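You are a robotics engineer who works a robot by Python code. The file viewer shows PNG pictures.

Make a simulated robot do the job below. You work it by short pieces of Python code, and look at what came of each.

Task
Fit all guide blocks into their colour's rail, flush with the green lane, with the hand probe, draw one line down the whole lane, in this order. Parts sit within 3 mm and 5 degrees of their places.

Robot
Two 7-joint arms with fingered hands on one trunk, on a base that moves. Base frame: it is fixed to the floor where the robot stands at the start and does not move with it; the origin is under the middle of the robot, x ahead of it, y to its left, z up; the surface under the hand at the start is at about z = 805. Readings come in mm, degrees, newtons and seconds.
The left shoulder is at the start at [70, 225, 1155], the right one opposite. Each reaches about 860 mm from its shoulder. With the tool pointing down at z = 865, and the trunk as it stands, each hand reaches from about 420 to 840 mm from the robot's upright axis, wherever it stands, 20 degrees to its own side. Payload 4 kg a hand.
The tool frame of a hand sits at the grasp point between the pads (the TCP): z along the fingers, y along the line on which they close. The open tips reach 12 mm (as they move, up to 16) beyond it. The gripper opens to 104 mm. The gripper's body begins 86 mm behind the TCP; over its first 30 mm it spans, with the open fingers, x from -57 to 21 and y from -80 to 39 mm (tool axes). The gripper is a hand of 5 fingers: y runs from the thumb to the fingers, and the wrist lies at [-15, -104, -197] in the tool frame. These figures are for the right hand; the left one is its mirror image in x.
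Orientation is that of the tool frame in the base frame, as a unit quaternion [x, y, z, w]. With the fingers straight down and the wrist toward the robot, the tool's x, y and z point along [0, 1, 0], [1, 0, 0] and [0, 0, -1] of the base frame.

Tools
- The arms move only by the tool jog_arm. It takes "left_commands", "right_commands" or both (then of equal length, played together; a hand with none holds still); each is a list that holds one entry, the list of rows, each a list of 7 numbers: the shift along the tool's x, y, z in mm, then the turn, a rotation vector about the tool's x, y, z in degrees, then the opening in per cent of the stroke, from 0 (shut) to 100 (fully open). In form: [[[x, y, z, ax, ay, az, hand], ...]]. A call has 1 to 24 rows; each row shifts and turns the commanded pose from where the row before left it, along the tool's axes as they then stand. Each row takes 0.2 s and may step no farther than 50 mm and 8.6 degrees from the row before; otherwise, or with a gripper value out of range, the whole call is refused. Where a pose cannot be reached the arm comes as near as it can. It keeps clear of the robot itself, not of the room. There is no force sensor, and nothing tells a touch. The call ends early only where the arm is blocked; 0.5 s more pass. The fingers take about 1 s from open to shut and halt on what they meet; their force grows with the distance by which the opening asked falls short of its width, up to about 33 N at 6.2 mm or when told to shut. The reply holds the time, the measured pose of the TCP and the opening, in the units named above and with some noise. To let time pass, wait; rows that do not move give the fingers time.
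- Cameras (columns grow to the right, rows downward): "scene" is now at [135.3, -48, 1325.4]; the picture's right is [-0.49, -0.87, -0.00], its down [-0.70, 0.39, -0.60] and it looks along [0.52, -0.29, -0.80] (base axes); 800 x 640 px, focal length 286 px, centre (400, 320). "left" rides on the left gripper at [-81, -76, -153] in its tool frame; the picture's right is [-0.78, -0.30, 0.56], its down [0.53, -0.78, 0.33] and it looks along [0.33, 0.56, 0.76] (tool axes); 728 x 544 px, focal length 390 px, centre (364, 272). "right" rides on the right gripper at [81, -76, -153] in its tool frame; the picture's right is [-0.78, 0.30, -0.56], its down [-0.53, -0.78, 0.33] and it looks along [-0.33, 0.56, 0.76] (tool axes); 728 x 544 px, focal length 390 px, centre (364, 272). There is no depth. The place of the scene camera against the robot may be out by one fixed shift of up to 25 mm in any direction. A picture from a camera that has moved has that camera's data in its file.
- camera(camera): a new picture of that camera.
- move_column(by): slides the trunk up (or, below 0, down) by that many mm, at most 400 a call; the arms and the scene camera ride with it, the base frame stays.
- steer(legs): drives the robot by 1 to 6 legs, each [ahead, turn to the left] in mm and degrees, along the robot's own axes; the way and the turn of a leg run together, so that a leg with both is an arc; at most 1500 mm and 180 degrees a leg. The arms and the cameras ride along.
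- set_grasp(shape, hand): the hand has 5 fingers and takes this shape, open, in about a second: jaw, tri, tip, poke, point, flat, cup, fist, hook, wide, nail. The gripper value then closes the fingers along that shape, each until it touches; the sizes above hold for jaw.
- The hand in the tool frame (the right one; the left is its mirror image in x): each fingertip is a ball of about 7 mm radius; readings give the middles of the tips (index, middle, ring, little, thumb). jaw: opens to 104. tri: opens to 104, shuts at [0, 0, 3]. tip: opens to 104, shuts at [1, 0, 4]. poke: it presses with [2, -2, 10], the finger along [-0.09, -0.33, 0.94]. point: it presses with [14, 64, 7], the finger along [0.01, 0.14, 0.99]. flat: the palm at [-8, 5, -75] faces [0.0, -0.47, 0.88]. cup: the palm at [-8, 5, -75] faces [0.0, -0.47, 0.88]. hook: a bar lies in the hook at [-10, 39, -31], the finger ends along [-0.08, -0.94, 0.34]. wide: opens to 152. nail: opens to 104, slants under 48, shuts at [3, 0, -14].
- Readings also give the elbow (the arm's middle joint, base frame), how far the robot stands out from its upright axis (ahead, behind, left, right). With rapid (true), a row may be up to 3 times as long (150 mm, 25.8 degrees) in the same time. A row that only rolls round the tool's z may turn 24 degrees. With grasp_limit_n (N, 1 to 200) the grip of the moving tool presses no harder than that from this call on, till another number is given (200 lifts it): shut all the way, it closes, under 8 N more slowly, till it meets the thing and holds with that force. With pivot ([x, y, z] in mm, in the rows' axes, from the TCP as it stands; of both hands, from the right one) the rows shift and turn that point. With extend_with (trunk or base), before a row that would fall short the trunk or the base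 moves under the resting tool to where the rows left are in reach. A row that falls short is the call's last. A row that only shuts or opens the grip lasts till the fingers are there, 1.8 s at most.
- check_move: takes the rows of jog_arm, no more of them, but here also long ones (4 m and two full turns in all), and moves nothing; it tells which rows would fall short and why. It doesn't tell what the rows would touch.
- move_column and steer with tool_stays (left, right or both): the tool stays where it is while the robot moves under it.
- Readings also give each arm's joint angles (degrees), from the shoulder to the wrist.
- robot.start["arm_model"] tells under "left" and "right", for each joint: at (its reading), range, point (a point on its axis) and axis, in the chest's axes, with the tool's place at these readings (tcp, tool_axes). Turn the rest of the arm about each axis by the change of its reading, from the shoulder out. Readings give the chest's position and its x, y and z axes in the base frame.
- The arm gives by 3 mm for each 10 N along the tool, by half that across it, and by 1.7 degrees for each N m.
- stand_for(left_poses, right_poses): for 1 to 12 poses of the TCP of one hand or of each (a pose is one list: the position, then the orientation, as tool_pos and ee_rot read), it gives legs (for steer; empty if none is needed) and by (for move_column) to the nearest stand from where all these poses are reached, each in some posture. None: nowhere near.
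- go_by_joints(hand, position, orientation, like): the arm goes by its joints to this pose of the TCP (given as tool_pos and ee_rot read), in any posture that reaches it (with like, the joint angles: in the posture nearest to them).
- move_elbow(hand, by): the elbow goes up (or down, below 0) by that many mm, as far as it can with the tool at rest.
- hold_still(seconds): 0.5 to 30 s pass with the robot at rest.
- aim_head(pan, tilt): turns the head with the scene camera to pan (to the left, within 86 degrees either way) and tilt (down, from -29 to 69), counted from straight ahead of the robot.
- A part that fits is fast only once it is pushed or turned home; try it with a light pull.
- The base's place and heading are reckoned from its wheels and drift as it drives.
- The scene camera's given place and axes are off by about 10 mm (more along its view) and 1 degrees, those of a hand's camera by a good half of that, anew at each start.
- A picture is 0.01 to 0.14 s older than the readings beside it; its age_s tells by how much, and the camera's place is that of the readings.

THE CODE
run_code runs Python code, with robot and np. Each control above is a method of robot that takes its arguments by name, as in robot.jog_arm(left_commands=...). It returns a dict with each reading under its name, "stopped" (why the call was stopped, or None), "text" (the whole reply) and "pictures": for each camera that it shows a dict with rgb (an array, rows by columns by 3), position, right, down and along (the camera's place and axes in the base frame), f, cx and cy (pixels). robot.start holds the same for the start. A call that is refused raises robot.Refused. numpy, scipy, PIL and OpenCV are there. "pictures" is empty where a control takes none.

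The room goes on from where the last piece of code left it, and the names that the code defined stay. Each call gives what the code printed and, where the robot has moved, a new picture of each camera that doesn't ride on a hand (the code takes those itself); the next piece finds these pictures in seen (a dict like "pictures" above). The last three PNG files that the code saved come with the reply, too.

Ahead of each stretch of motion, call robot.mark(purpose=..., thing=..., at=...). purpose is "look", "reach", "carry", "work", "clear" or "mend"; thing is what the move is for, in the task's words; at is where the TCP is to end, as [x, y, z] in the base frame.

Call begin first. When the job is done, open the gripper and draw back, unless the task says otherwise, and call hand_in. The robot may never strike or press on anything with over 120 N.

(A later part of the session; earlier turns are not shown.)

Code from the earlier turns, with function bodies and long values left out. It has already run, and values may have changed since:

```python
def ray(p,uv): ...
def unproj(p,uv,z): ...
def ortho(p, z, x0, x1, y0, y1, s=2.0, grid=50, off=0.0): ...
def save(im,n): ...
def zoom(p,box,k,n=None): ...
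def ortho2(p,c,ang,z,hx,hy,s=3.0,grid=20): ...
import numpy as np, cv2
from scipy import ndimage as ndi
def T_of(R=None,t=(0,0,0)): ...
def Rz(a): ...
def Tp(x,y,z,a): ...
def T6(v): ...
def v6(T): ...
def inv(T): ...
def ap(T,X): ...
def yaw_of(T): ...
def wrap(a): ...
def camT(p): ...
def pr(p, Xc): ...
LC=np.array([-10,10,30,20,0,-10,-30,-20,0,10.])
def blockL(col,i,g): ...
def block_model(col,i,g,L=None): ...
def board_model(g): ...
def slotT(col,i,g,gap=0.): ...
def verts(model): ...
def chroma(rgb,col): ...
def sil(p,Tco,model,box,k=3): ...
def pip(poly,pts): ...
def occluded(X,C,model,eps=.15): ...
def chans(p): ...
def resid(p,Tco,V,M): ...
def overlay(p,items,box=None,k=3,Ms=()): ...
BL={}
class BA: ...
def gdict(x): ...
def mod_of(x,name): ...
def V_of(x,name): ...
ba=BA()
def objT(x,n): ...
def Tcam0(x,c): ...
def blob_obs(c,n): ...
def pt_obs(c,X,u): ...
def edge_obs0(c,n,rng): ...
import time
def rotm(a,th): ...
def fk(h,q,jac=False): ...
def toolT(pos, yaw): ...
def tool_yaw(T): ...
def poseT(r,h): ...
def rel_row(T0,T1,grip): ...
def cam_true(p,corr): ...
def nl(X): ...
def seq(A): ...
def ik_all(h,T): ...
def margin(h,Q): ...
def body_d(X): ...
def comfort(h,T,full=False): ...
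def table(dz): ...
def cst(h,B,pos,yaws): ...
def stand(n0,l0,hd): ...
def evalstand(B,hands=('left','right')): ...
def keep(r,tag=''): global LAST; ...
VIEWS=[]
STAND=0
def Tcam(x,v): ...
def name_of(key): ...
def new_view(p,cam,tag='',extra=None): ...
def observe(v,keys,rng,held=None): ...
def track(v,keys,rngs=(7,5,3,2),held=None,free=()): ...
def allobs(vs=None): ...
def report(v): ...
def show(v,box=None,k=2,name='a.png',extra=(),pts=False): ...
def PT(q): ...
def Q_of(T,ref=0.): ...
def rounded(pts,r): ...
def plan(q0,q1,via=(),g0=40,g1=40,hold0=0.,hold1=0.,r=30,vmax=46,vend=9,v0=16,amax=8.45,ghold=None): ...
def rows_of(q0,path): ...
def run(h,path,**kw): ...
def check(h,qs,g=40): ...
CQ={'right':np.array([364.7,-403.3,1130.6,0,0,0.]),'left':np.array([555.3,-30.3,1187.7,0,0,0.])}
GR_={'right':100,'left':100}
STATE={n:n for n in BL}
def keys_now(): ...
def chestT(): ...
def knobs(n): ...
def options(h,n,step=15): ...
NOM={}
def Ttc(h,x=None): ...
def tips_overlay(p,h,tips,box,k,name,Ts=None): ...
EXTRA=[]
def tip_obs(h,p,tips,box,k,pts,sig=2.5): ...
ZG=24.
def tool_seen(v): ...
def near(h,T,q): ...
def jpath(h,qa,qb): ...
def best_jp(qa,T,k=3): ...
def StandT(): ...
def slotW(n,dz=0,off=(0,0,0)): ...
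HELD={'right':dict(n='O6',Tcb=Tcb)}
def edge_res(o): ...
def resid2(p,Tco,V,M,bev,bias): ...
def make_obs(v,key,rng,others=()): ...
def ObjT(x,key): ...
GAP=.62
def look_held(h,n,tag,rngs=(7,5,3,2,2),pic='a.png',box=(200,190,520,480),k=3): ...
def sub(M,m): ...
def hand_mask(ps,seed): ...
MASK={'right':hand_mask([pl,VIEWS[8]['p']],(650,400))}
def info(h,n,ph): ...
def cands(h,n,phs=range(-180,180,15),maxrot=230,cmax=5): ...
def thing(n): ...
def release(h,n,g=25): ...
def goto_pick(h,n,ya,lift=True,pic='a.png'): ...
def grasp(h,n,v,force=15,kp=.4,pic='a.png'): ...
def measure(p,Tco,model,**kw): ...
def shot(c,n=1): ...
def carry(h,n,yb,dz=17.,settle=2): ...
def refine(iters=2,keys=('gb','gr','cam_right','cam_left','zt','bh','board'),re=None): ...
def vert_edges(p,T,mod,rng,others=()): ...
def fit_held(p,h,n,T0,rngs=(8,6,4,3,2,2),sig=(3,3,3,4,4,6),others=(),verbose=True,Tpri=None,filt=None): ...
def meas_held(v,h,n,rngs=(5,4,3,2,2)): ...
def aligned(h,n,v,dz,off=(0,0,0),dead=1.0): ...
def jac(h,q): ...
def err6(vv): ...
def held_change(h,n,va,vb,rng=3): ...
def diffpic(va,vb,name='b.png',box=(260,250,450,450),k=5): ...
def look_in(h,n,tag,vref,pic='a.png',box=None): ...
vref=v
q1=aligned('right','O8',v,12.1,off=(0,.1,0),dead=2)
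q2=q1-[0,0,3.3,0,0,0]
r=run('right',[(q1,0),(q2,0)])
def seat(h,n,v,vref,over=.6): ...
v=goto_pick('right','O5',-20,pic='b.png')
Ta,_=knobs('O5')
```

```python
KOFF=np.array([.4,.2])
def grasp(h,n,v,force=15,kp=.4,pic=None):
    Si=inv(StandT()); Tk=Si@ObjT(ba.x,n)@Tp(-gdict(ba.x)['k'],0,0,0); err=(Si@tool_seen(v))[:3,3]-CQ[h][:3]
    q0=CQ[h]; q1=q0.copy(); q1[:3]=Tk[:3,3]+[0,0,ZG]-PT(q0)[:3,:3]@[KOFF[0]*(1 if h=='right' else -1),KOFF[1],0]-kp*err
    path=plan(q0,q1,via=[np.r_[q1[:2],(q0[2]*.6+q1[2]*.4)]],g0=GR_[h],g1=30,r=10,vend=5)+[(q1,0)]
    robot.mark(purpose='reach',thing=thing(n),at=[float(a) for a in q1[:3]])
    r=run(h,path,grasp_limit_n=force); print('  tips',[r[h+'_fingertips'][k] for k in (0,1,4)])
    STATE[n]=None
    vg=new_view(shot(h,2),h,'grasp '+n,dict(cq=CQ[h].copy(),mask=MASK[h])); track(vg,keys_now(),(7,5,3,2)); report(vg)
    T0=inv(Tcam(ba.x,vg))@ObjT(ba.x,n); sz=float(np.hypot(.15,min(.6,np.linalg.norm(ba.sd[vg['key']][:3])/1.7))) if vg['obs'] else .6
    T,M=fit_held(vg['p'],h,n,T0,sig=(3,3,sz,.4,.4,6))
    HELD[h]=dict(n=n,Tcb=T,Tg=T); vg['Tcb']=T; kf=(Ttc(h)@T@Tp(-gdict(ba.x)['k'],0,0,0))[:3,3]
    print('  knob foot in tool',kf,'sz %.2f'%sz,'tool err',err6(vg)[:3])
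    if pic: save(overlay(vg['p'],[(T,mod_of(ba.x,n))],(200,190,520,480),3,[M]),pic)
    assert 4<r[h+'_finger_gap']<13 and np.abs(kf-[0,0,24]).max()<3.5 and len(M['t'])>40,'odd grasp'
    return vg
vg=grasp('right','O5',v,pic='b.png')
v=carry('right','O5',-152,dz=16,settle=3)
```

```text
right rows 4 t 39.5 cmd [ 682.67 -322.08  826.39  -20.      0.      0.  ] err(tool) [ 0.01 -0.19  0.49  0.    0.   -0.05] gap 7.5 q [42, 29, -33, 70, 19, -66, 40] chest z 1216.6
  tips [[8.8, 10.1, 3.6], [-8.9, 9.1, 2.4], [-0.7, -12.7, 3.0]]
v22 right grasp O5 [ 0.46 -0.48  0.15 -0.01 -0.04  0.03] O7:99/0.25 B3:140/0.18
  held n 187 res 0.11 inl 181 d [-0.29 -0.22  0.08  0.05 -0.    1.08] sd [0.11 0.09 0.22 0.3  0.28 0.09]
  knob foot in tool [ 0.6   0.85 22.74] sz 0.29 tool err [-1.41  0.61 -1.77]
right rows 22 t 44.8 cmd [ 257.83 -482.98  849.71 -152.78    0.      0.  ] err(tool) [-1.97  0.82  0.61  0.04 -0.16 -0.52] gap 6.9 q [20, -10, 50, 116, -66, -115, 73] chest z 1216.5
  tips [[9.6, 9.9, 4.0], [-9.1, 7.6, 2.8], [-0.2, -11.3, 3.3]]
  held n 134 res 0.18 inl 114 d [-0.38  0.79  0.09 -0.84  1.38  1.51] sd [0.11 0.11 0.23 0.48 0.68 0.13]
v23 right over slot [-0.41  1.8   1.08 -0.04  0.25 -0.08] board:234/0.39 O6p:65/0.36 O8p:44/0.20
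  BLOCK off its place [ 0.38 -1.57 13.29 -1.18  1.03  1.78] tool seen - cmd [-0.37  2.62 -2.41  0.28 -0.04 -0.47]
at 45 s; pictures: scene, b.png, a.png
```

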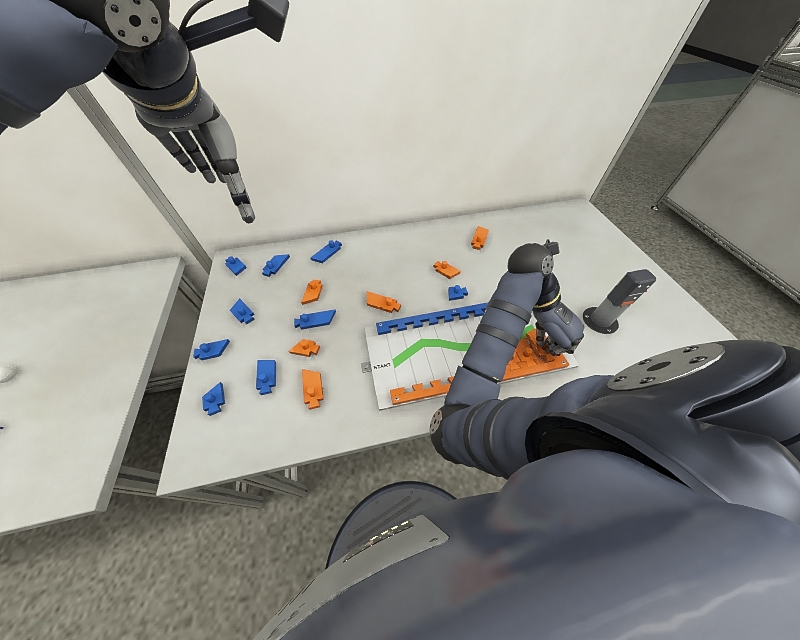

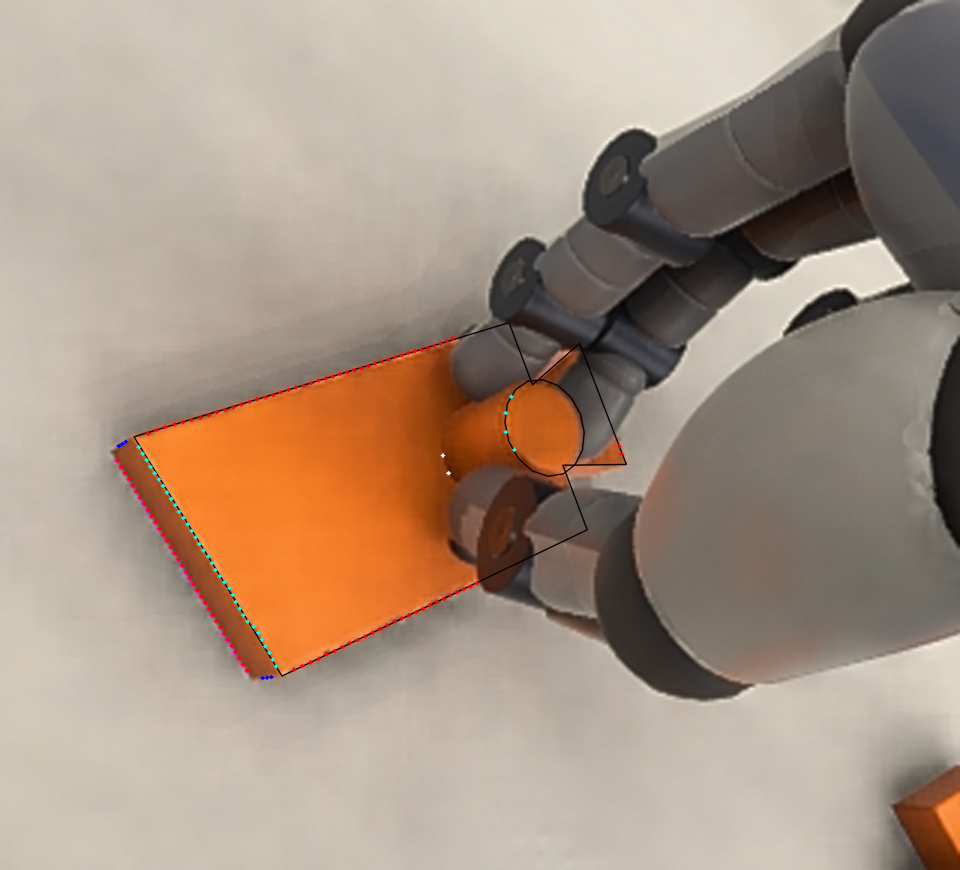

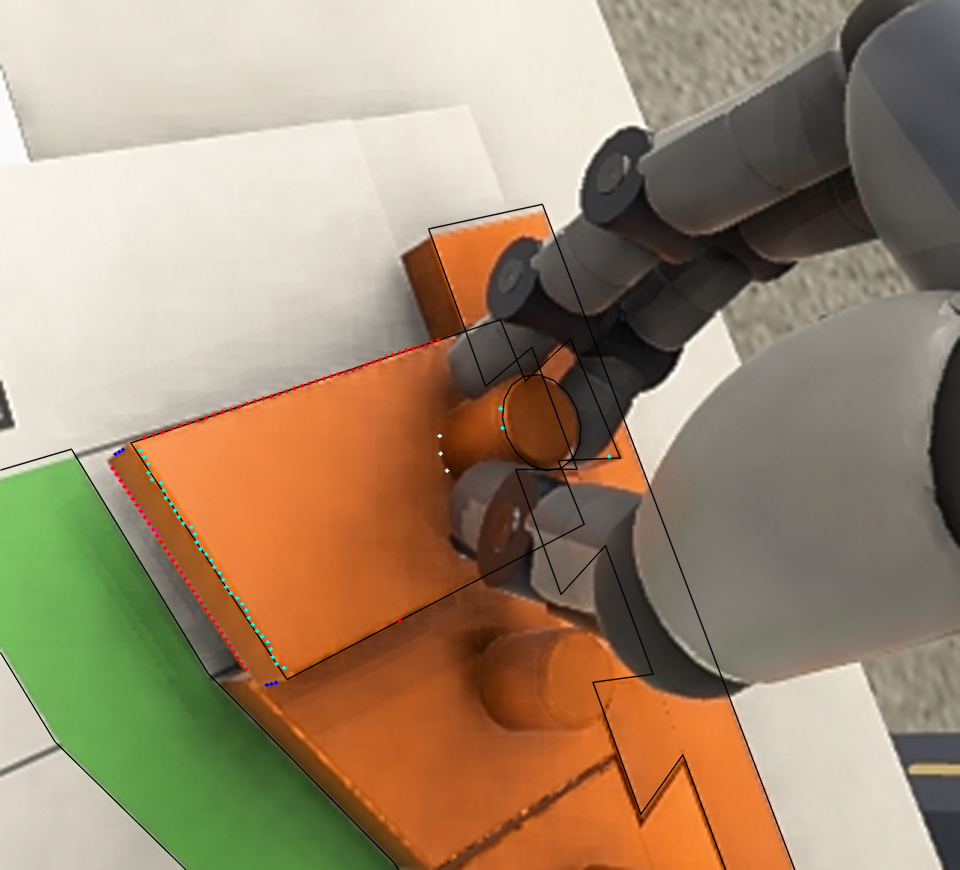

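```python
print(LAST['right_elbow'])
def score(v):
    return sum(float(np.exp(-.5*(o['f'](ba.x)/.4)**2).sum()) for o in v['obs'])
def retrack(v,keys,held=None,offs=((0,0),(0,2),(0,-2)),rngs=(6,4,3,2,2),verbose=False):
    best=None; k=v['key']; Rb=objT(ba.x,'board')[:3,:3]
    for o in offs:
        ba.x[k][:]=0; ba.x[k][:3]=Tcam(ba.x,v)[:3,:3].T@Rb@[o[0],o[1],0]
        for rng in rngs:
            hd=None if held is None else (Tcam(ba.x,v)@held[0],held[1])
            ba.solve(free=[k],obs=observe(v,keys,rng,hd),iters=3)
        s=score(v)
        if verbose: print(o,round(s),ba.x[k])
        if best is None or s>best[0]: best=(s,ba.x[k].copy())
    ba.x[k][:]=best[1]; hd=None if held is None else (Tcam(ba.x,v)@held[0],held[1]); ba.solve(free=[k],obs=observe(v,keys,2,hd),iters=2)
retrack(v,keys_now(),(v['Tcb'],mod_of(ba.x,'O5')),offs=((0,0),(0,2),(0,-2),(0,4),(0,-4)),verbose=True); report(v)
print(v6(inv(slotW('O5',0,(-GAP,0,0)))@Tcam(ba.x,v)@v['Tcb']),err6(v))
show(v,None,2,'a.png',pts=True)
```

```text
[191.6, -185.0, 907.5]
(0, 0) 255 [-0.41  1.8   1.08 -0.04  0.25 -0.08]
(0, 2) 255 [-0.41  1.8   1.08 -0.04  0.25 -0.08]
(0, -2) 254 [-0.42  1.79  1.08 -0.04  0.25 -0.08]
(0, 4) 255 [-0.41  1.8   1.08 -0.04  0.25 -0.08]
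(0, -4) 255 [-0.41  1.8   1.08 -0.04  0.25 -0.08]
v23 right over slot [-0.4   1.8   1.09 -0.04  0.25 -0.08] board:235/0.39 O6p:65/0.35 O8p:44/0.22
[ 0.38 -1.57 13.29 -1.18  1.03  1.78] [-0.37  2.63 -2.42  0.4   0.25  0.28]
at 45 s; pictures: a.png
```

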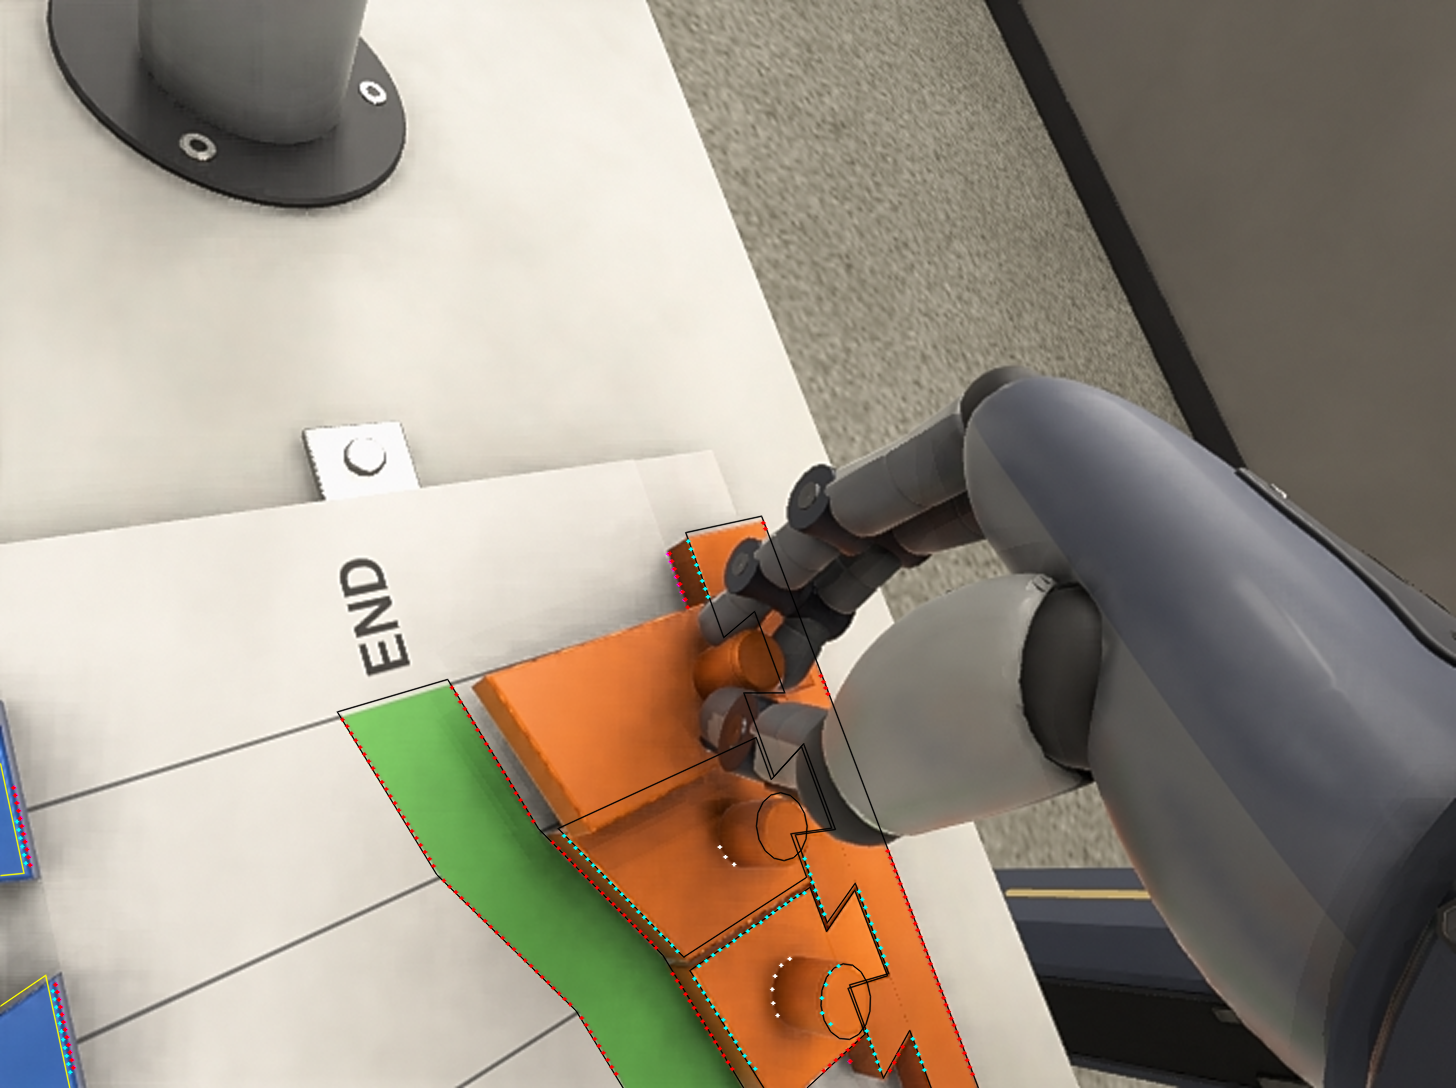

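```python
lib7=r'''
def measure_lines(p,Tco,rng,others,mask,g):
    ch=chans(p); C=inv(Tco)[:3,3]; X=[]
    for j in range(10):
        xs_=np.arange(-70,70.1,4.); xs_=xs_[np.abs(xs_-LC[j])>g['lw']+4]; X+=[[a,180-40*j,0] for a in xs_]
    X=np.array(X,float); Xc=ap(Tco,X); X=X[Xc[:,2]>30]; uv=pr(p,ap(Tco,X)); H,W=ch['l'].shape
    ok=(uv[:,0]>8)&(uv[:,0]<W-9)&(uv[:,1]>8)&(uv[:,1]<H-9); X=X[ok]; uv=uv[ok]
    if len(X)==0: return None
    ok=np.ones(len(X),bool)
    for e in (-1.6,1.6):
        for To,mo in others: ok&=~occluded(ap(To,X+[0,e,0]),ap(To,C),mo)
    if mask is not None: q=uv.round().astype(int); ok&=~mask[q[:,1],q[:,0]]
    tt=pr(p,ap(Tco,X+[1,0,0]))-uv; tt/=np.linalg.norm(tt,axis=1)[:,None]; nn=np.stack([tt[:,1],-tt[:,0]],1); s=np.arange(-rng-4,rng+4.01,.25)
    def prof(im): return sum(cv2.remap(im,*[(uv[:,None,k]+s[None]*nn[:,None,k]+a*tt[:,None,k]).astype(np.float32) for k in(0,1)],cv2.INTER_LINEAR) for a in(-2,-1,0,1,2))/5
    Pl=prof(ch['l']); Pc=np.abs(prof(ch['o'])); gq=ndi.gaussian_filter1d(Pl,4,axis=1,order=2,mode='nearest')*16
    j=np.where(np.abs(s)<=rng,gq,-1e3).argmax(1); r=np.arange(len(j)); a,b,c=gq[r,j-1],gq[r,j],gq[r,j+1]
    lo,hi=Pl[r,j-12],Pl[r,j+12]; dep=np.minimum(lo,hi)-Pl[r,j]
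    ok&=(b>=a)&(b>=c)&(dep>10)&(np.abs(lo-hi)<.6*dep+3)&(np.minimum(lo,hi)>110)&(Pc[r,j-12]<40)&(Pc[r,j+12]<40)
    d=s[j]+.25*np.clip(.5*(a-c)/np.minimum(a-2*b+c,-1e-6),-1,1)
    if ok.sum()<6: return None
    return dict(X=X[ok],uv=(uv+nn*d[:,None])[ok],n=nn[ok],t=np.zeros(ok.sum()),typ=np.full(ok.sum(),3))
def edge_filter(key,M,V,keys):
    occ={(k[0].lower(),BL[k[:2]]['i']) for k in keys if k.endswith('p')}
    if key=='board':
        X=V[M['i0']]*(1-M['t'][:,None])+V[M['i1']]*M['t'][:,None]; ok=np.ones(len(X),bool)
        for c,i in occ:
            sg=1 if c=='b' else -1; near_=np.abs(X[:,1]-40*(4-i))<22.5
            ok&=~(near_&(M['ci']!=2)&(sg*X[:,0]>70)&(sg*X[:,0]<92))
            lc=np.interp(-X[:,1],np.arange(10)*40-180.,LC)
            ok&=~(near_&(M['ci']==2)&(sg*(X[:,0]-lc)>10.5))
        return ok
    if key.endswith('p'):
        c,i=key[0].lower(),BL[key[:2]]['i']; e=M['i0']%8; ok=(M['i0']>=16)|(e==1); up=(i-1,i+1) if c=='b' else (i+1,i-1)
        if (c,up[0]) not in occ: ok|=e==0
        if (c,up[1]) not in occ: ok|=e==2
        return ok
    return np.ones(len(M['t']),bool)
def make_obs(v,key,rng,others=(),keys=()):
    p=v['p']; n=name_of(key); c=v['cam']
    Tw=ObjT(ba.x,key); Tco=inv(Tcam(ba.x,v))@Tw
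    if key!='board':
        Xc=ap(Tco,[-20,0,5])
        if Xc[2]<40: return []
        u=pr(p,Xc)
        if not(-40<u[0]<p['rgb'].shape[1]+40 and -40<u[1]<p['rgb'].shape[0]+40): return []
    oth=[(inv(To)@Tw,mo) for To,mo in others]; out=[]; mod=mod_of(ba.x,n); cc=max(.5,(rng-1)/2.5)
    M=measure(p,Tco,mod,rng=rng,others=oth,step=4.,mask=v.get('mask'))
    st=['stand%d'%v['stand']] if v['stand'] else []
    if M is not None: M=sub(M,edge_filter(key,M,V_of(ba.x,n),keys))
    if M is not None and len(M['t'])>=(12 if c=='scene' or key.endswith('p') else 20):
        deps=['cam_'+c,v['key'],key,'zt','bias_'+c,'bev']+(['bh','gr'] if key=='board' else ['gb'])+(['board','bh','gr','zp'] if key.endswith('p') else [])+st
        w=np.where((M['typ']==4)|((M['typ']==1)&((M['bev']==1)|((M['i0']>=16)&(key!='board')))),.25,1.)*(.5 if key.endswith('p') else 1)
        out.append(dict(deps=deps,f=lambda x:resid2(p,inv(Tcam(x,v))@ObjT(x,key),V_of(x,n),M,x['bev'],x['bias_'+c]),sig=.6,w=w,M=M,cam=c,n=key,c=cc,view=v['key']))
    if key=='board' and c!='scene':
        L=measure_lines(p,Tco,rng,oth+[(np.eye(4),mod)],v.get('mask',p.get('mask')),gdict(ba.x))
        if L: out.append(dict(deps=['cam_'+c,v['key'],'board','zt','bh']+st,f=lambda x:((pr(p,ap(inv(Tcam(x,v))@objT(x,'board'),L['X']))-L['uv'])*L['n']).sum(1),sig=.45,M=L,cam=c,n='lines',c=cc,view=v['key']))
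    return out
def observe(v,keys,rng,held=None):
    out=[]
    for k in keys:
        oth=[]
        if held is not None: oth.append(held)
        if k=='board' or k.endswith('p'): oth+=[(ObjT(ba.x,q),mod_of(ba.x,name_of(q))) for q in keys if q!=k and q.endswith('p') and (k=='board' or (q[0]==k[0] and abs(BL[q[:2]]['i']-BL[k[:2]]['i'])==1))]
        out+=make_obs(v,k,rng,oth,keys)
    v['obs']=out; v['keys']=list(keys); v['held']=held; return out
def show(v,box=None,k=2,name='a.png',extra=(),pts=False):
    Ti=inv(Tcam(ba.x,v))
    save(overlay(v['p'],[(Ti@ObjT(ba.x,o['n']),mod_of(ba.x,name_of(o['n']))) for o in v['obs'] if o['n']!='lines']+list(extra),box,k,[o['M'] for o in v['obs']] if pts else ()),name)
def new_view(p,cam,tag='',extra=None):
    v=dict(p=p,cam=cam,Trep=camT(p),stand=STAND,key='v%d'%len(VIEWS),tag=tag,obs=[],read=dict(LAST))
    if extra: v.update(extra)
    ba.add(v['key'],np.zeros(6),np.array([1,1,1,.1,.1,.1])*(1 if cam!='scene' else .3)); VIEWS.append(v); return v
'''
open('lib7.py','w').write(lib7); exec(lib7)
for vv in VIEWS:
    if vv['cam']!='scene': ba.pri[vv['key']]=(np.zeros(6),np.array([1,1,1,.1,.1,.1]))
retrack(v,keys_now(),(v['Tcb'],mod_of(ba.x,'O5')),verbose=True); report(v)
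t0=time.time()
for vv in VIEWS: observe(vv,vv['keys'],2.5,vv['held'])
refine(keys=('gb','gr','bev','bias_right','cam_right','zt','zp','bh','board','O6p','O8p')); print(time.time()-t0)
for vv in VIEWS[8:]: report(vv)
show(v,None,2,'a.png',pts=True)
```

```text
(0, 0) 220 [-1.39  0.69  0.83 -0.18  0.48 -0.06]
(0, 2) 220 [-1.39  0.69  0.83 -0.18  0.48 -0.06]
(0, -2) 220 [-1.39  0.69  0.83 -0.18  0.48 -0.06]
v23 right over slot [-1.36  0.68  0.81 -0.18  0.47 -0.06] board:244/0.53 lines:29/0.41 O6p:48/0.33 O8p:46/0.40
gb [38.81 15.05 23.74 14.04 10.55 15.38  7.85 18.63 -1.71] [0.04 0.18 0.16 0.04 0.07 0.05 0.06 0.11 0.06]
gr [ 74.05  11.67  29.8  199.91  16.26  24.83  13.8   12.1 ] [0.02 0.03 0.02 0.04 0.06 0.06 0.01 0.02]
bev [ 0.21 -0.19 -0.1   0.02] [0.04 0.06 0.02 0.04]
bias_right [-0.19  0.    0.13 -0.04 -1.13 -0.33  0.22 -0.07 -0.03 -1.29 -0.2   0.    0.    0.   -0.8 ] [0.02 0.03 0.03 0.07 0.11 0.02 0.03 0.03 0.08 0.18 0.04 0.3  0.3  0.3  0.3 ]
cam_right [-3.86  3.48 -2.78 -0.04 -0.44 -0.12] [0.49 0.37 0.72 0.05 0.04 0.06]
zt [801.81] [0.89]
zp [0.44] [0.36]
bh [9.1] [0.08]
board [ 358.97 -347.48  -16.74] [0.26 0.24 0.08]
O6p [-0.56 -1.01  0.69] [0.18 0.27 0.34]
O8p [-0.26 -0.41  0.05] [0.39 0.67 0.35]
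31.221311807632446
v8 right over slot [ 0.54 -0.78 -0.74 -0.04 -0.03 -0.05] board:1202/0.12 lines:182/0.14 O7:68/0.26 O9:56/0.24 B9:61/0.17
v9 right near slot [ 0.16 -1.21 -1.04 -0.03  0.01 -0.02] board:1215/0.13 lines:159/0.18 O7:70/0.23 O8:40/0.36 O9:53/0.28 B9:63/0.21
v10 right at slot [ 0.6  -0.29 -0.55  0.1   0.04 -0.02] board:1231/0.14 lines:154/0.22 O7:71/0.26 O8:44/0.34 O9:52/0.24 B9:66/0.19
v11 right again [ 0.6  -0.29 -0.54  0.1   0.04 -0.02] board:1236/0.14 lines:154/0.21 O7:71/0.26 O8:44/0.32 O9:52/0.21 B9:66/0.21
v12 right entering [ 0.74  0.29 -0.2  -0.02 -0.04  0.07] board:1223/0.13 lines:151/0.21 O7:71/0.22 O8:44/0.34 O9:48/0.30 B9:66/0.21
v13 right seated [ 1.13 -0.15  0.1  -0.06 -0.06  0.07] board:1227/0.13 lines:143/0.20 O7:70/0.25 O8:49/0.34 O9:49/0.22 B9:70/0.25
v14 right hover O8 [ 0.24  1.21  0.32  0.03 -0.03 -0.06] board:52/0.12 O5:86/0.27 O7:107/0.14 O8:145/0.19 B9:141/0.21
v15 right grasp O8 [-0.43 -0.1   1.19  0.05 -0.05  0.  ] board:57/0.17 O5:21/0.32 O7:111/0.19 B9:156/0.20
v16 right over slot [ 0.07 -0.24  0.35 -0.02 -0.1  -0.05] board:404/0.13 lines:100/0.05 O6p:15/0.33
v17 right at slot [ 0.28 -0.81 -0.39 -0.09 -0.07 -0.03] board:350/0.13 lines:93/0.09 O6p:14/0.37
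v18 right at slot [ 0.69  0.17 -0.33 -0.06 -0.02  0.03] board:337/0.13 lines:91/0.06 O6p:13/0.23
v19 right entering [ 0.92 -0.7   0.16 -0.02 -0.03  0.03] board:346/0.13 lines:92/0.07 O6p:19/0.30
v20 right seated [ 0.19  0.16 -1.17 -0.04 -0.02  0.  ] board:340/0.15 lines:83/0.08 O6p:21/0.38
v21 right hover O5 [-0.3   0.29  0.64  0.05 -0.03  0.02] O5:134/0.17 O7:97/0.23 B3:205/0.11
v22 right grasp O5 [ 0.29 -0.53  0.06  0.01 -0.04  0.02] O7:98/0.28 B3:139/0.16
v23 right over slot [-1.14  0.75  0.79 -0.1   0.4  -0.07] board:245/0.61 lines:29/0.53 O6p:47/0.19 O8p:46/0.23
at 45 s; pictures: a.png
```

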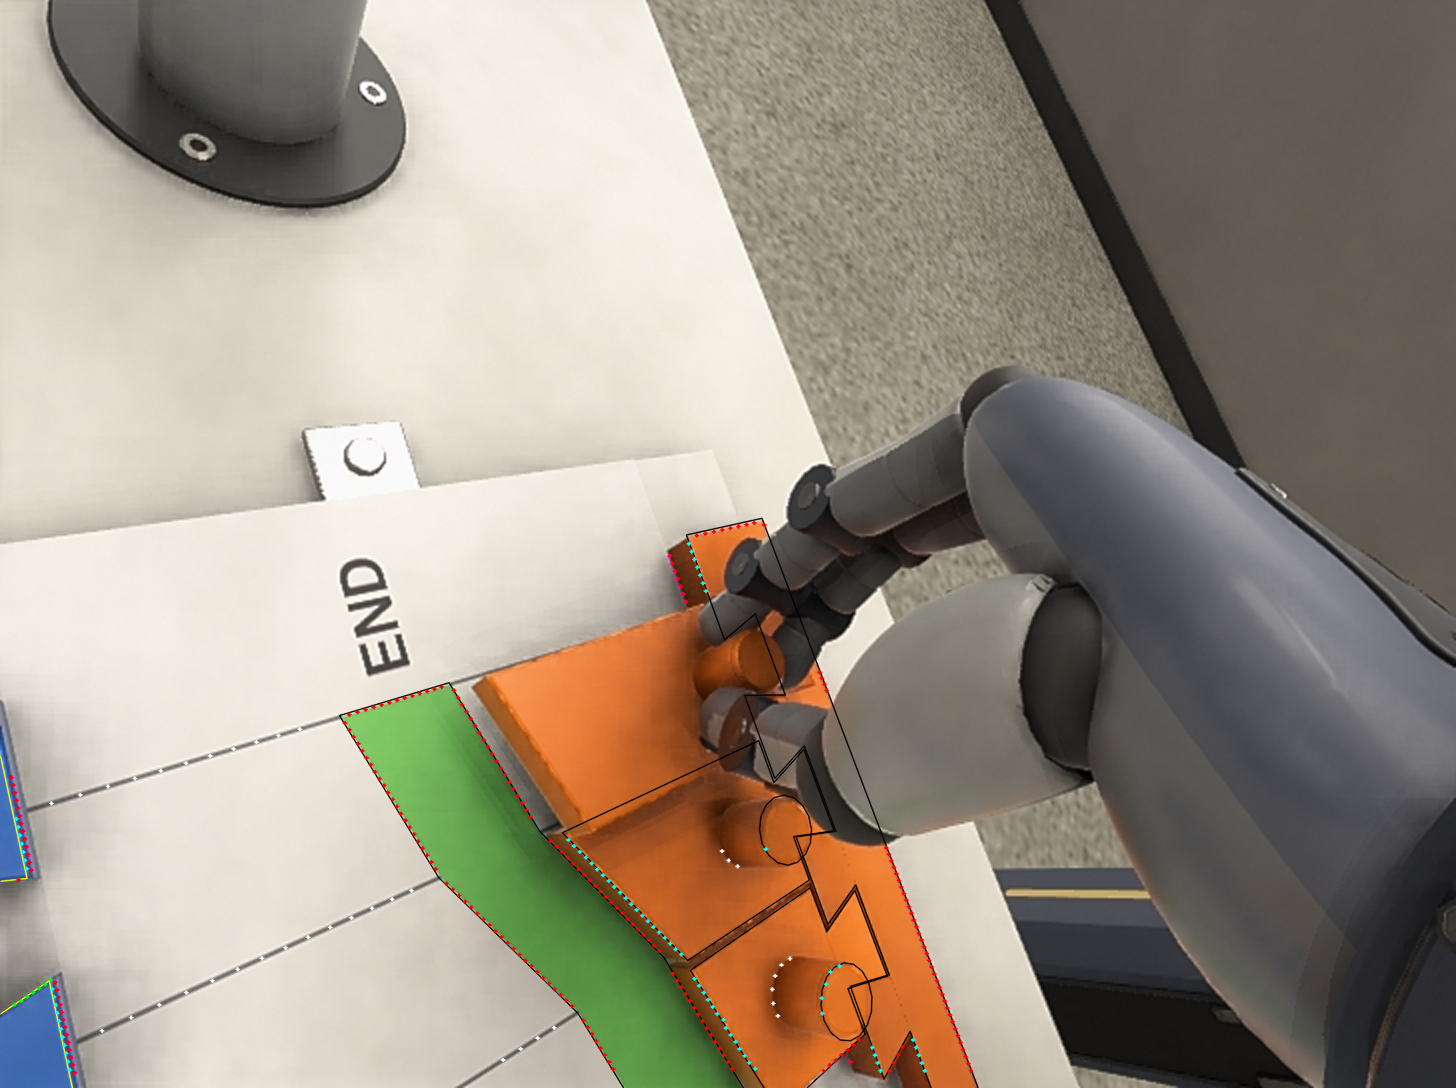

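```python
ba.pri[v['key']]=(np.zeros(6),np.array([2,2,2,1,1,1.]))
retrack(v,keys_now(),(v['Tcb'],mod_of(ba.x,'O5')),offs=((0,0),),verbose=True); report(v); print(ba.sd[v['key']])
print(v6(inv(slotW('O5',0,(-GAP,0,0)))@Tcam(ba.x,v)@v['Tcb']),err6(v))
print(edge_res(v['obs'][0])); print([a['age_s'] for a in v['p']['all']], v['p']['all'][0]['position'],v['p']['all'][1]['position'])
print(v6(inv(poseT(LAST,'right')@NOM['right'])@v['Trep']))
```

```text
(0, 0) 250 [-2.72  1.85  0.64  0.19  0.81 -0.11]
v23 right over slot [-2.73  1.88  0.64  0.2   0.81 -0.11] board:244/0.38 lines:29/1.03 O6p:48/0.40 O8p:47/0.32
[0.26 0.31 0.13 0.09 0.07 0.04]
[ 0.01 -0.89 13.83 -1.16  0.38  1.73] [-0.14  1.78 -2.15  0.52  0.85  0.25]
{(34, 1): (11, -0.97), (74, 2): (13, 0.33), (74, 0): (13, 0.39), (75, 4): (6, 0.3), (38, 1): (7, -1.23), (78, 2): (12, 0.03), (78, 0): (12, 0.11), (80, 0): (39, -0.01), (81, 0): (8, 1.12), (82, 1): (7, -0.4), (122, 2): (7, 0.22), (122, 0): (7, 0.47), (94, 1): (4, -0.28), (95, 0): (4, -0.46), (96, 1): (5, -0.09), (168, 0): (19, 0.14), (169, 0): (13, 1.05), (170, 0): (22, 0.23), (171, 0): (23, 0.29), (172, 0): (8, 0.22)}
[0.019, 0.019] [ 362.6 -519.5 1001.2] [ 362.6 -519.5 1001.2]
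[-1.87 -0.15 -0.35 -0.13  0.12  0.12]
at 45 s; pictures: none, as the robot has not moved
```

```python
hd=(Tcam(ba.x,v)@v['Tcb'],mod_of(ba.x,'O5'))
for name,fl in [('board+lines',lambda o:o['n'] in('board','lines'))]:
    for rng,c in ((4,3),(3,2),(3,1),(2.5,.7)):
        ob=[o for o in observe(v,keys_now(),rng,hd) if fl(o)]
        for o in ob: o['c']=c
        ba.solve(free=[v['key']],obs=ob,iters=4)
    report(v); print(edge_res(v['obs'][0])); o=v['obs'][1]; print(np.c_[o['M']['X'][:,:2],o['f'](ba.x)].T)
    print(v6(inv(slotW('O5',0,(-GAP,0,0)))@Tcam(ba.x,v)@v['Tcb']),err6(v))
show(v,(0,330,90,544),5,'a.png',pts=True)
show(v,(150,240,480,544),4,'b.png',pts=True)
```

```text
v23 right over slot [-2.95  2.01  0.54  0.26  0.86 -0.09] board:247/0.39 lines:29/1.46 O6p:48/0.40 O8p:50/0.41
{(34, 1): (11, -0.83), (74, 2): (13, 0.41), (74, 0): (13, 0.46), (75, 4): (6, -0.03), (38, 1): (7, -1.05), (78, 2): (13, 0.12), (78, 0): (13, 0.2), (80, 0): (39, -0.03), (81, 0): (8, 0.88), (82, 1): (7, -0.35), (122, 2): (7, 0.27), (122, 0): (7, 0.5), (94, 1): (4, -0.35), (95, 0): (4, -0.25), (96, 1): (5, -0.15), (168, 0): (19, 0.14), (169, 0): (13, 0.8), (170, 0): (22, 0.19), (171, 0): (23, 0.33), (172, 0): (8, 0.19)}
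[[  -2.      2.      6.     10.     18.     22.     26.     30.     34.     38.     42.     46.     50.     54.     58.     62.     66.     70.     30.     34.
    38.     42.     46.     50.     54.     58.     62.     66.     70.  ]
 [-100.   -100.   -100.   -100.   -140.   -140.   -140.   -140.   -140.   -140.   -140.   -140.   -140.   -140.   -140.   -140.   -140.   -140.   -180.   -180.
  -180.   -180.   -180.   -180.   -180.   -180.   -180.   -180.   -180.  ]
 [   1.02    1.1     1.19    1.27    0.21    0.24    0.29    0.34    0.37    0.41    0.47    0.5     0.56    0.6     0.66    0.7     0.76    0.82   -0.99   -1.
    -1.02   -1.04   -1.05   -1.06   -1.09   -1.1    -1.12   -1.13   -1.15]]
[-0.03 -0.78 13.91 -1.11  0.31  1.73] [-0.09  1.67 -2.09  0.49  0.93  0.25]
at 45 s; pictures: a.png, b.png
```

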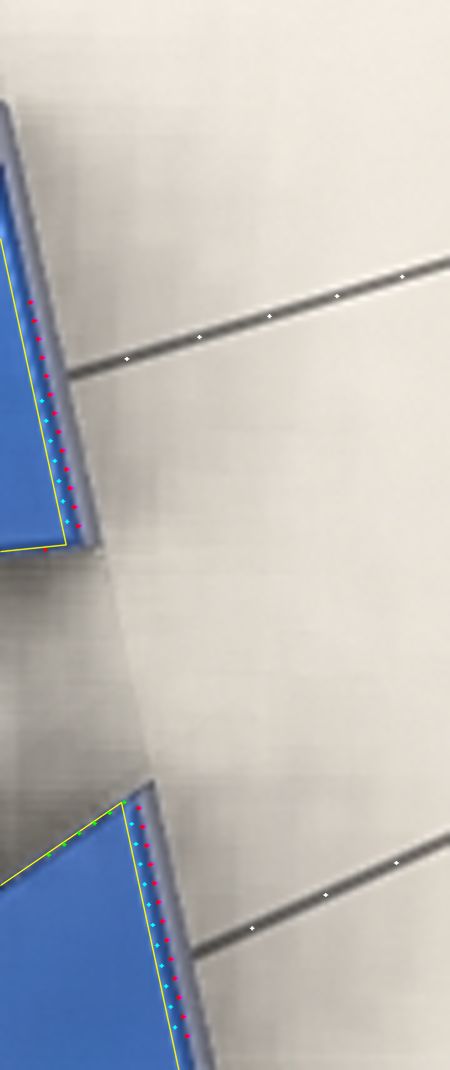

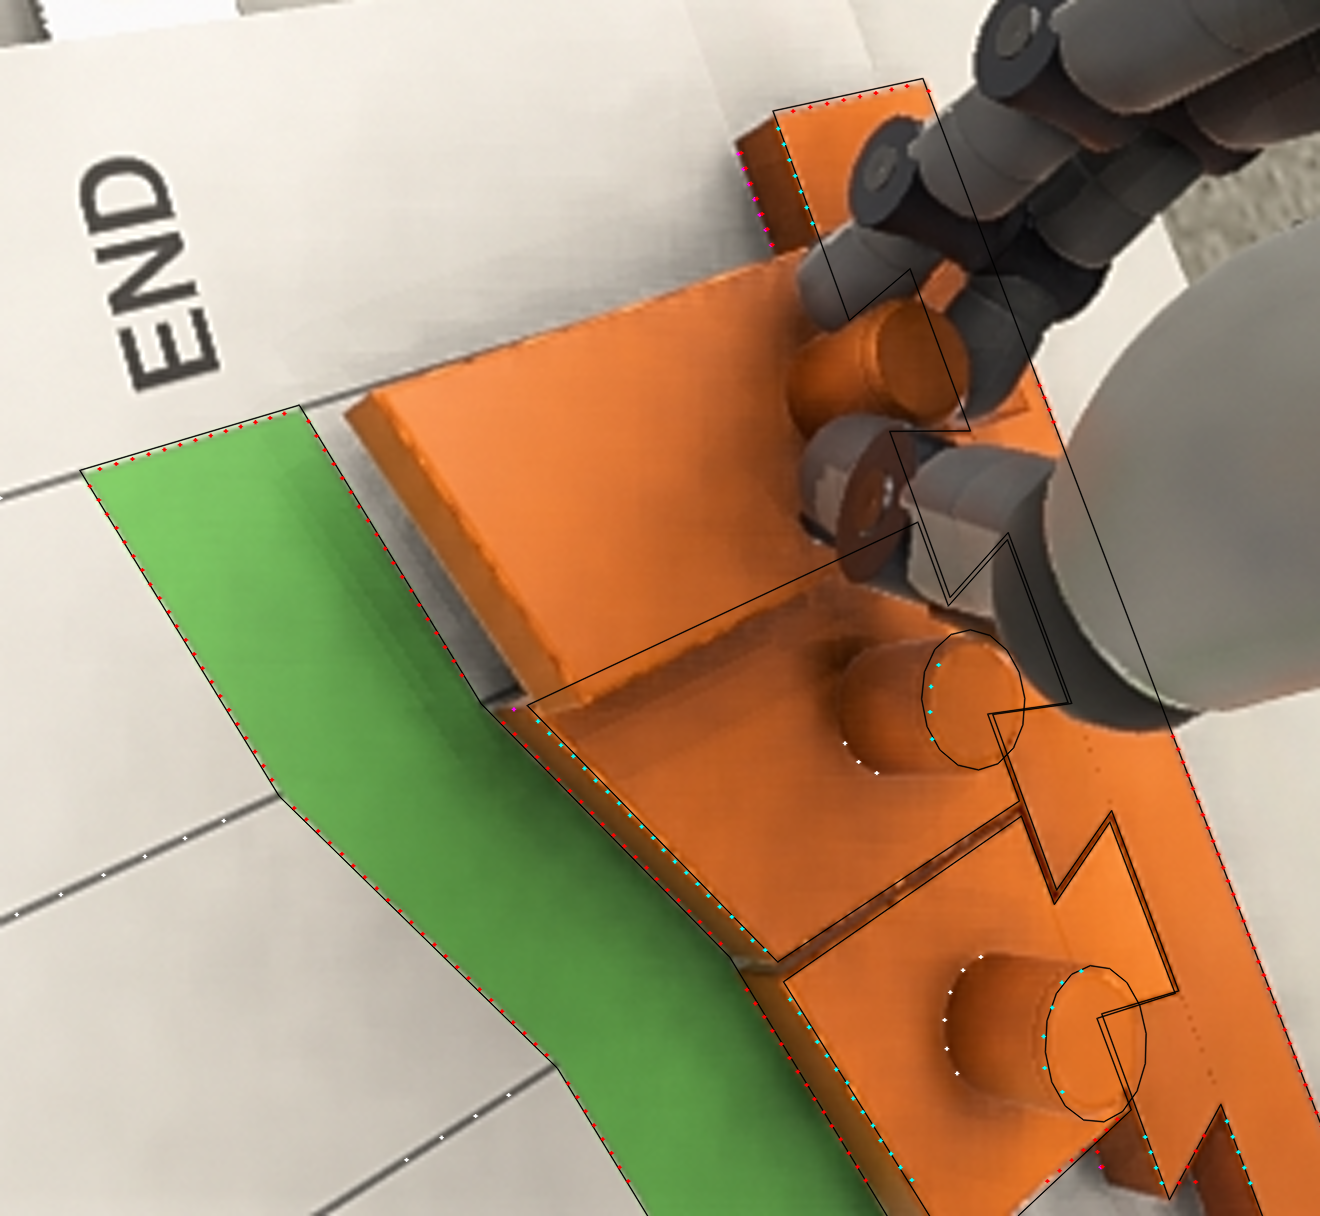

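```python
_measure2=measure
def measure(p,Tco,model,graze=13.,**kw):
    M=_measure2(p,Tco,model,**kw)
    if M is None or len(M['t'])==0: return M
    V=verts(model); X=V[M['i0']]*(1-M['t'][:,None])+V[M['i1']]*M['t'][:,None]; d=V[M['i1']]-V[M['i0']]
    no=np.stack([d[:,1],-d[:,0],0*d[:,0]],1); no/=np.linalg.norm(no,axis=1)[:,None]; vd=inv(Tco)[:3,3]-X; vd/=np.linalg.norm(vd,axis=1)[:,None]
    ang=np.degrees(np.arcsin((no*vd).sum(1))); mmpx=np.linalg.norm(X-inv(Tco)[:3,3],axis=1)/p['f']; M['ang']=ang
    bad=(M['ci']!=2)&(ang<graze)&(10*np.sin(np.radians(ang))/mmpx>1.6)
    return sub(M,~bad)
_make_obs=make_obs
def make_obs(v,key,rng,others=(),keys=()):
    out=_make_obs(v,key,rng,others,keys)
    for o in out:
        M=o['M']; gid=M['X'][:,1].astype(int) if o['n']=='lines' else M['i0']
        u,gi,cnt=np.unique(gid,return_inverse=True,return_counts=True); o['w']=o.get('w',1.)*2/(1+cnt[gi]*(.03 if o['n']=='lines' else .11))
    return out
_fit_held=fit_held
src_fh='''
def fit_held(p,h,n,T0,rngs=(8,6,4,3,2,2),sig=(3,3,3,4,4,6),others=(),verbose=True,Tpri=None,filt=None):
    g=gdict(ba.x); K=Tp(-g['k'],0,20,0); mod=mod_of(ba.x,n); V=verts(mod); b=BA(); bias=ba.x['bias_'+h]; bev=ba.x['bev']
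    Tr=T0 if Tpri is None else Tpri
    b.add('d',v6(inv(Tr@K)@T0@K),np.array(sig,float),mu=np.zeros(6))
    Tf=lambda x:Tr@K@T6(x['d'])@inv(K)
    for it,rng in enumerate(rngs):
        T=Tf(b.x); oth=[(inv(To)@T,mo) for To,mo in others]; M=measure(p,T,mod,rng=rng,step=2.5,others=oth)
        Mv=vert_edges(p,T,mod,rng,oth) if rng<=3 else None
        if Mv: M={k:np.concatenate([M[k],Mv[k]]) for k in Mv}
        if filt: M=sub(M,filt(M))
        gid=np.minimum(M['i0'],16)*6+M['typ']; u,first,gi=np.unique(gid,return_index=True,return_inverse=True)
        soft=(M['typ']==1)&((M['bev']==1)|(M['i0']>=16))
        se=np.where(soft,.7,np.array([.2,.18,.2,.3,.45,.3])[M['typ']])[first]
        b.add('e',np.zeros(len(u)),se*(1 if it>=len(rngs)-2 else .3))
        b.obs=[dict(deps=['d','e'],f=lambda x:resid2(p,Tf(x),V,M,bev,bias)+x['e'][gi],sig=.45,w=np.where(soft,.25,1.),c=rng/4)]; b.solve(iters=4)
    r=b.obs[0]['f'](b.x); M['e']={(int(a//6),int(a%6)):(int((gid==a).sum()),round(float(e),1)) for a,e in zip(u,b.x['e'])}
    if verbose: print('  held n',len(r),'res %.2f'%(1.48*np.median(np.abs(r))),'inl',int((np.abs(r)<.6).sum()),'d',b.x['d'],'sd',b.sd['d'],'maxe %.1f'%np.abs(b.x['e']/se).max())
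    return Tf(b.x),M
'''
exec(src_fh)
ba.pri[v['key']]=(np.zeros(6),np.array([1,1,1,.1,.1,.1])); ba.x['O6p'][:]=[-GAP,0,0]; ba.x['O8p'][:]=[-GAP,0,0]
retrack(v,['board'] if 0 else keys_now(),(v['Tcb'],mod_of(ba.x,'O5')),verbose=True); report(v)
for vv in VIEWS: observe(vv,vv['keys'],2.5,vv['held'])
refine(keys=('gb','gr','bev','bias_right','cam_right','zt','zp','bh','board','O6p','O8p'),iters=2)
report(v); meas_held(v,'right','O5'); print(v['Mh']['e'])
print(v6(inv(slotW('O5',0,(-GAP,0,0)))@Tcam(ba.x,v)@v['Tcb']),err6(v))
```

```text
(0, 0) 235 [ 0.5   0.66 -0.24  0.03 -0.04  0.  ]
(0, 2) 235 [ 0.5   0.66 -0.24  0.03 -0.04  0.  ]
(0, -2) 235 [ 0.5   0.66 -0.24  0.03 -0.04  0.  ]
v23 right over slot [ 0.5   0.66 -0.24  0.03 -0.04  0.  ] board:176/0.18 lines:30/0.04 O6p:45/1.04 O8p:45/0.35
gb [38.87 15.07 23.82 14.03 10.61 15.4   7.8  18.66 -1.66] [0.05 0.17 0.16 0.04 0.07 0.04 0.05 0.09 0.06]
gr [ 74.03  11.72  29.81 199.91  16.23  24.8   13.81  12.1 ] [0.02 0.03 0.03 0.04 0.06 0.06 0.02 0.03]
bev [ 0.2  -0.17 -0.06  0.09] [0.04 0.06 0.03 0.04]
bias_right [-0.21  0.12  0.12  0.04 -1.1  -0.33  0.24 -0.08  0.03 -1.04 -0.2   0.    0.    0.   -0.8 ] [0.03 0.03 0.03 0.06 0.1  0.03 0.04 0.03 0.07 0.18 0.04 0.3  0.3  0.3  0.3 ]
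cam_right [-3.74  3.46 -2.79 -0.04 -0.48 -0.13] [0.49 0.37 0.72 0.05 0.04 0.06]
zt [801.72] [0.89]
zp [0.35] [0.43]
bh [9.08] [0.08]
board [ 359.   -347.56  -16.72] [0.26 0.24 0.08]
O6p [-0.42 -0.92  0.65] [0.27 0.29 0.56]
O8p [-0.21 -0.17  0.16] [0.44 0.76 0.42]
v23 right over slot [ 0.34  0.64 -0.16  0.03 -0.03  0.01] board:176/0.20 lines:30/0.03 O6p:47/0.18 O8p:45/0.09
  held n 134 res 0.18 inl 115 d [-0.33  0.75  0.08 -0.93  1.28  1.46] sd [0.11 0.12 0.23 0.48 0.68 0.14] maxe 1.0
{(0, 0): (40, 0.2), (1, 1): (35, -0.6), (1, 5): (3, 0.2), (2, 0): (1, -0.0), (2, 5): (3, 0.2), (9, 0): (34, 0.2), (9, 2): (12, -0.1), (16, 1): (3, 0.2), (16, 3): (3, -0.1)}
[-0.34 -0.56 14.68 -1.14  1.17  1.78] [-0.06  1.32 -1.19  0.18  0.06  0.34]
at 45 s; pictures: none, as the robot has not moved
```

```python
def look_held(h,n,tag,pic='a.png',box=None,k=2.5):
    v=new_view(shot(h,2),h,tag,dict(cq=CQ[h].copy())); mod=mod_of(ba.x,n)
    track(v,keys_now(),(8,6,4),held=(Tcam(ba.x,v)@HELD[h]['Tcb'],mod))
    T=meas_held(v,h,n,rngs=(7,5,4,3,2,2) if tag=='over slot' else (3,2,2))
    track(v,keys_now(),(3,2,2),held=(Tcam(ba.x,v)@T,mod))
    v['e']=e=inv(slotW(n,0,(-GAP,0,0)))@Tcam(ba.x,v)@T
    report(v); print('  BLOCK off its place',v6(e),'tool err',err6(v),'view sd',ba.sd[v['key']][:3])
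    if pic:
        Ti=inv(Tcam(ba.x,v)); save(overlay(v['p'],[(Ti@ObjT(ba.x,'board'),mod_of(ba.x,'board')),(T,mod)],box or ((150,190,530,544) if h=='right' else (198,190,578,544)),k,[v['Mh']]),pic)
    return v
def nudge(h,n,v,dz,off=(0,0,0),gain=1.,dead=1.,pic=None):
    q0=CQ[h]; q1=aligned(h,n,v,dz,off,dead); q1[:2]=q0[:2]+gain*(q1[:2]-q0[:2]); print('  nudge',q1-q0)
    run(h,[(q1+[0,0,min(1,max(0,(q0[2]-q1[2])/3)),0,0,0],0),(q1,0)])
    return look_held(h,n,'at slot',pic=pic)
v=nudge('right','O5',v,12.9,off=(0,.1,0),pic='a.png')
```

```text
nudge [-0.52 -0.96 -1.74 -1.78 -0.21 -0.04]
right rows 2 t 45.6 cmd [ 257.31 -483.94  847.97 -154.57   -0.21   -0.04] err(tool) [-2.21 -0.82 -0.23 -0.3   0.09 -0.14] gap 6.8 q [20, -9, 50, 114, -67, -116, 75] chest z 1216.5
  held n 146 res 0.16 inl 134 d [-0.27  0.97 -0.01 -0.87  0.66  1.68] sd [0.12 0.11 0.22 0.47 0.59 0.12] maxe 1.1
v24 right at slot [-1.07  0.41 -0.78 -0.08 -0.05  0.03] board:178/0.18 lines:28/0.04 O6p:47/0.18 O8p:43/0.16
  BLOCK off its place [-0.67  0.8  14.26 -0.51  0.38 -0.  ] tool err [ 0.78  0.76 -0.01 -0.23  0.19  0.11] view sd [0.23 0.2  0.14]
at 46 s; pictures: scene, a.png
```

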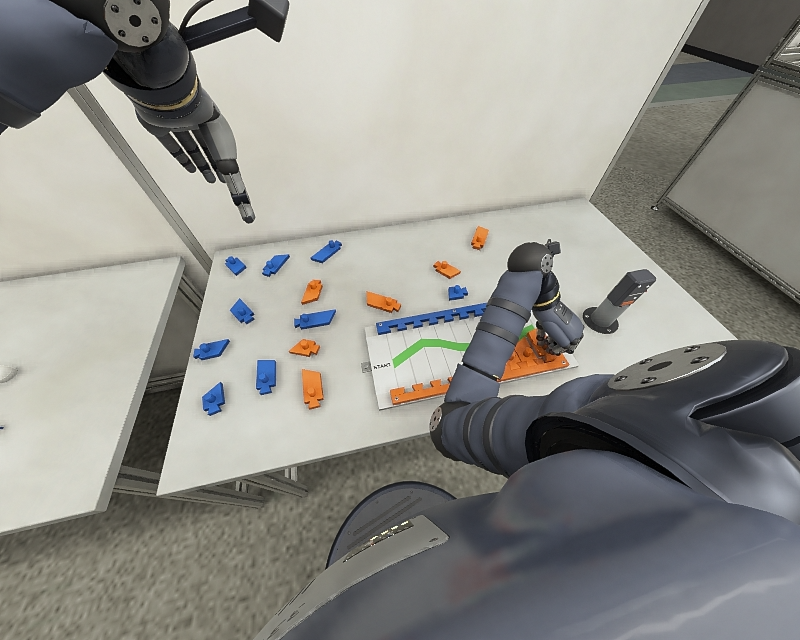

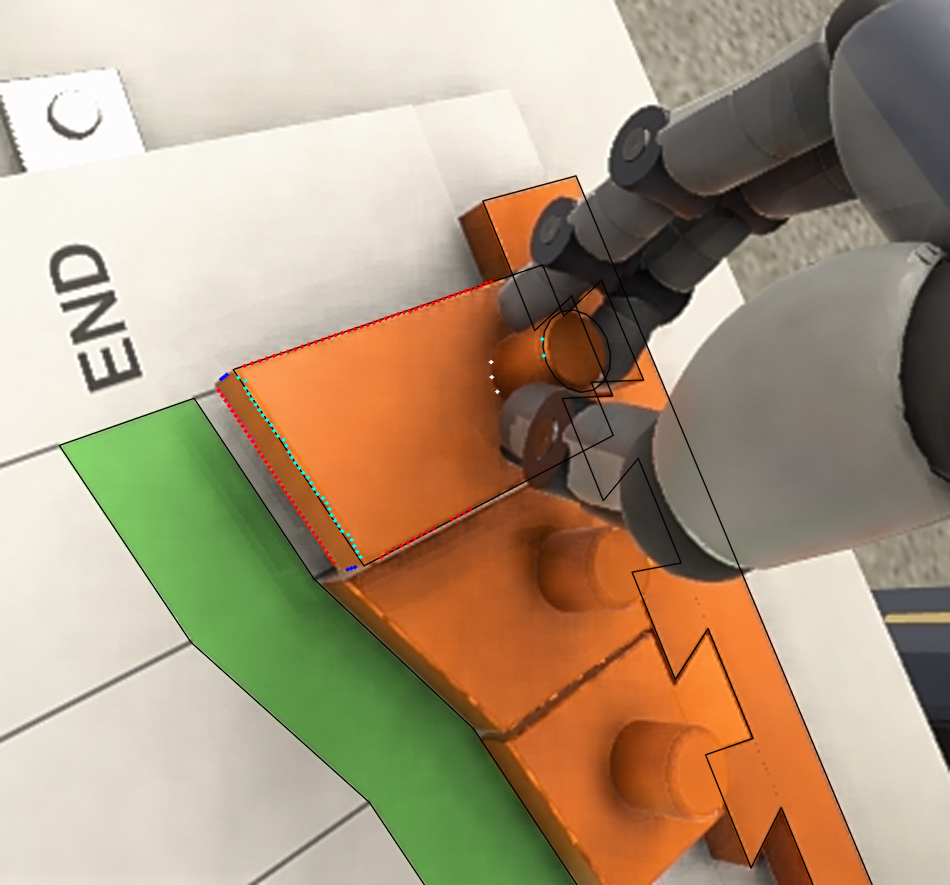

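```python
def enter(h,n,v,off=(0,0,0),gain=.8,depth=9.2):
    q0=CQ[h]; q1=aligned(h,n,v,12.4,off,dead=3); q1[4:]=q0[4:]; q1[:2]=q0[:2]+gain*(q1[:2]-q0[:2]); print('  enter',q1-q0)
    q2=q1-[0,0,12.4-depth,0,0,0]
    r=run(h,[(q1,0),((q1+q2)/2,0),(q2,0)]); print('  tips',[r[h+'_fingertips'][k] for k in (0,1,4)])
    return look_in(h,n,'entering',v)
vref=v; v=enter('right','O5',v,off=(0,.1,0))
```

```text
enter [-0.35  0.7  -1.83  0.    0.    0.  ]
right rows 3 t 46.7 cmd [ 256.96 -483.24  842.94 -154.56   -0.21   -0.04] err(tool) [-0.68  0.63 -0.96 -0.3   0.09 -0.14] gap 6.3 q [20, -10, 50, 114, -66, -115, 76] chest z 1216.5
  tips [[9.6, 9.9, 4.0], [-7.4, 6.9, 4.0], [-0.2, -11.3, 3.3]]
  v25 in-hand change [-0.02 -0.01 -0.   -0.22 -0.37 -0.17] 
  BLOCK off its place [ 0.03  0.59  9.45 -0.78  0.   -0.15] tool err [0.58 0.3  0.12]
at 47 s; pictures: scene, a.png
```

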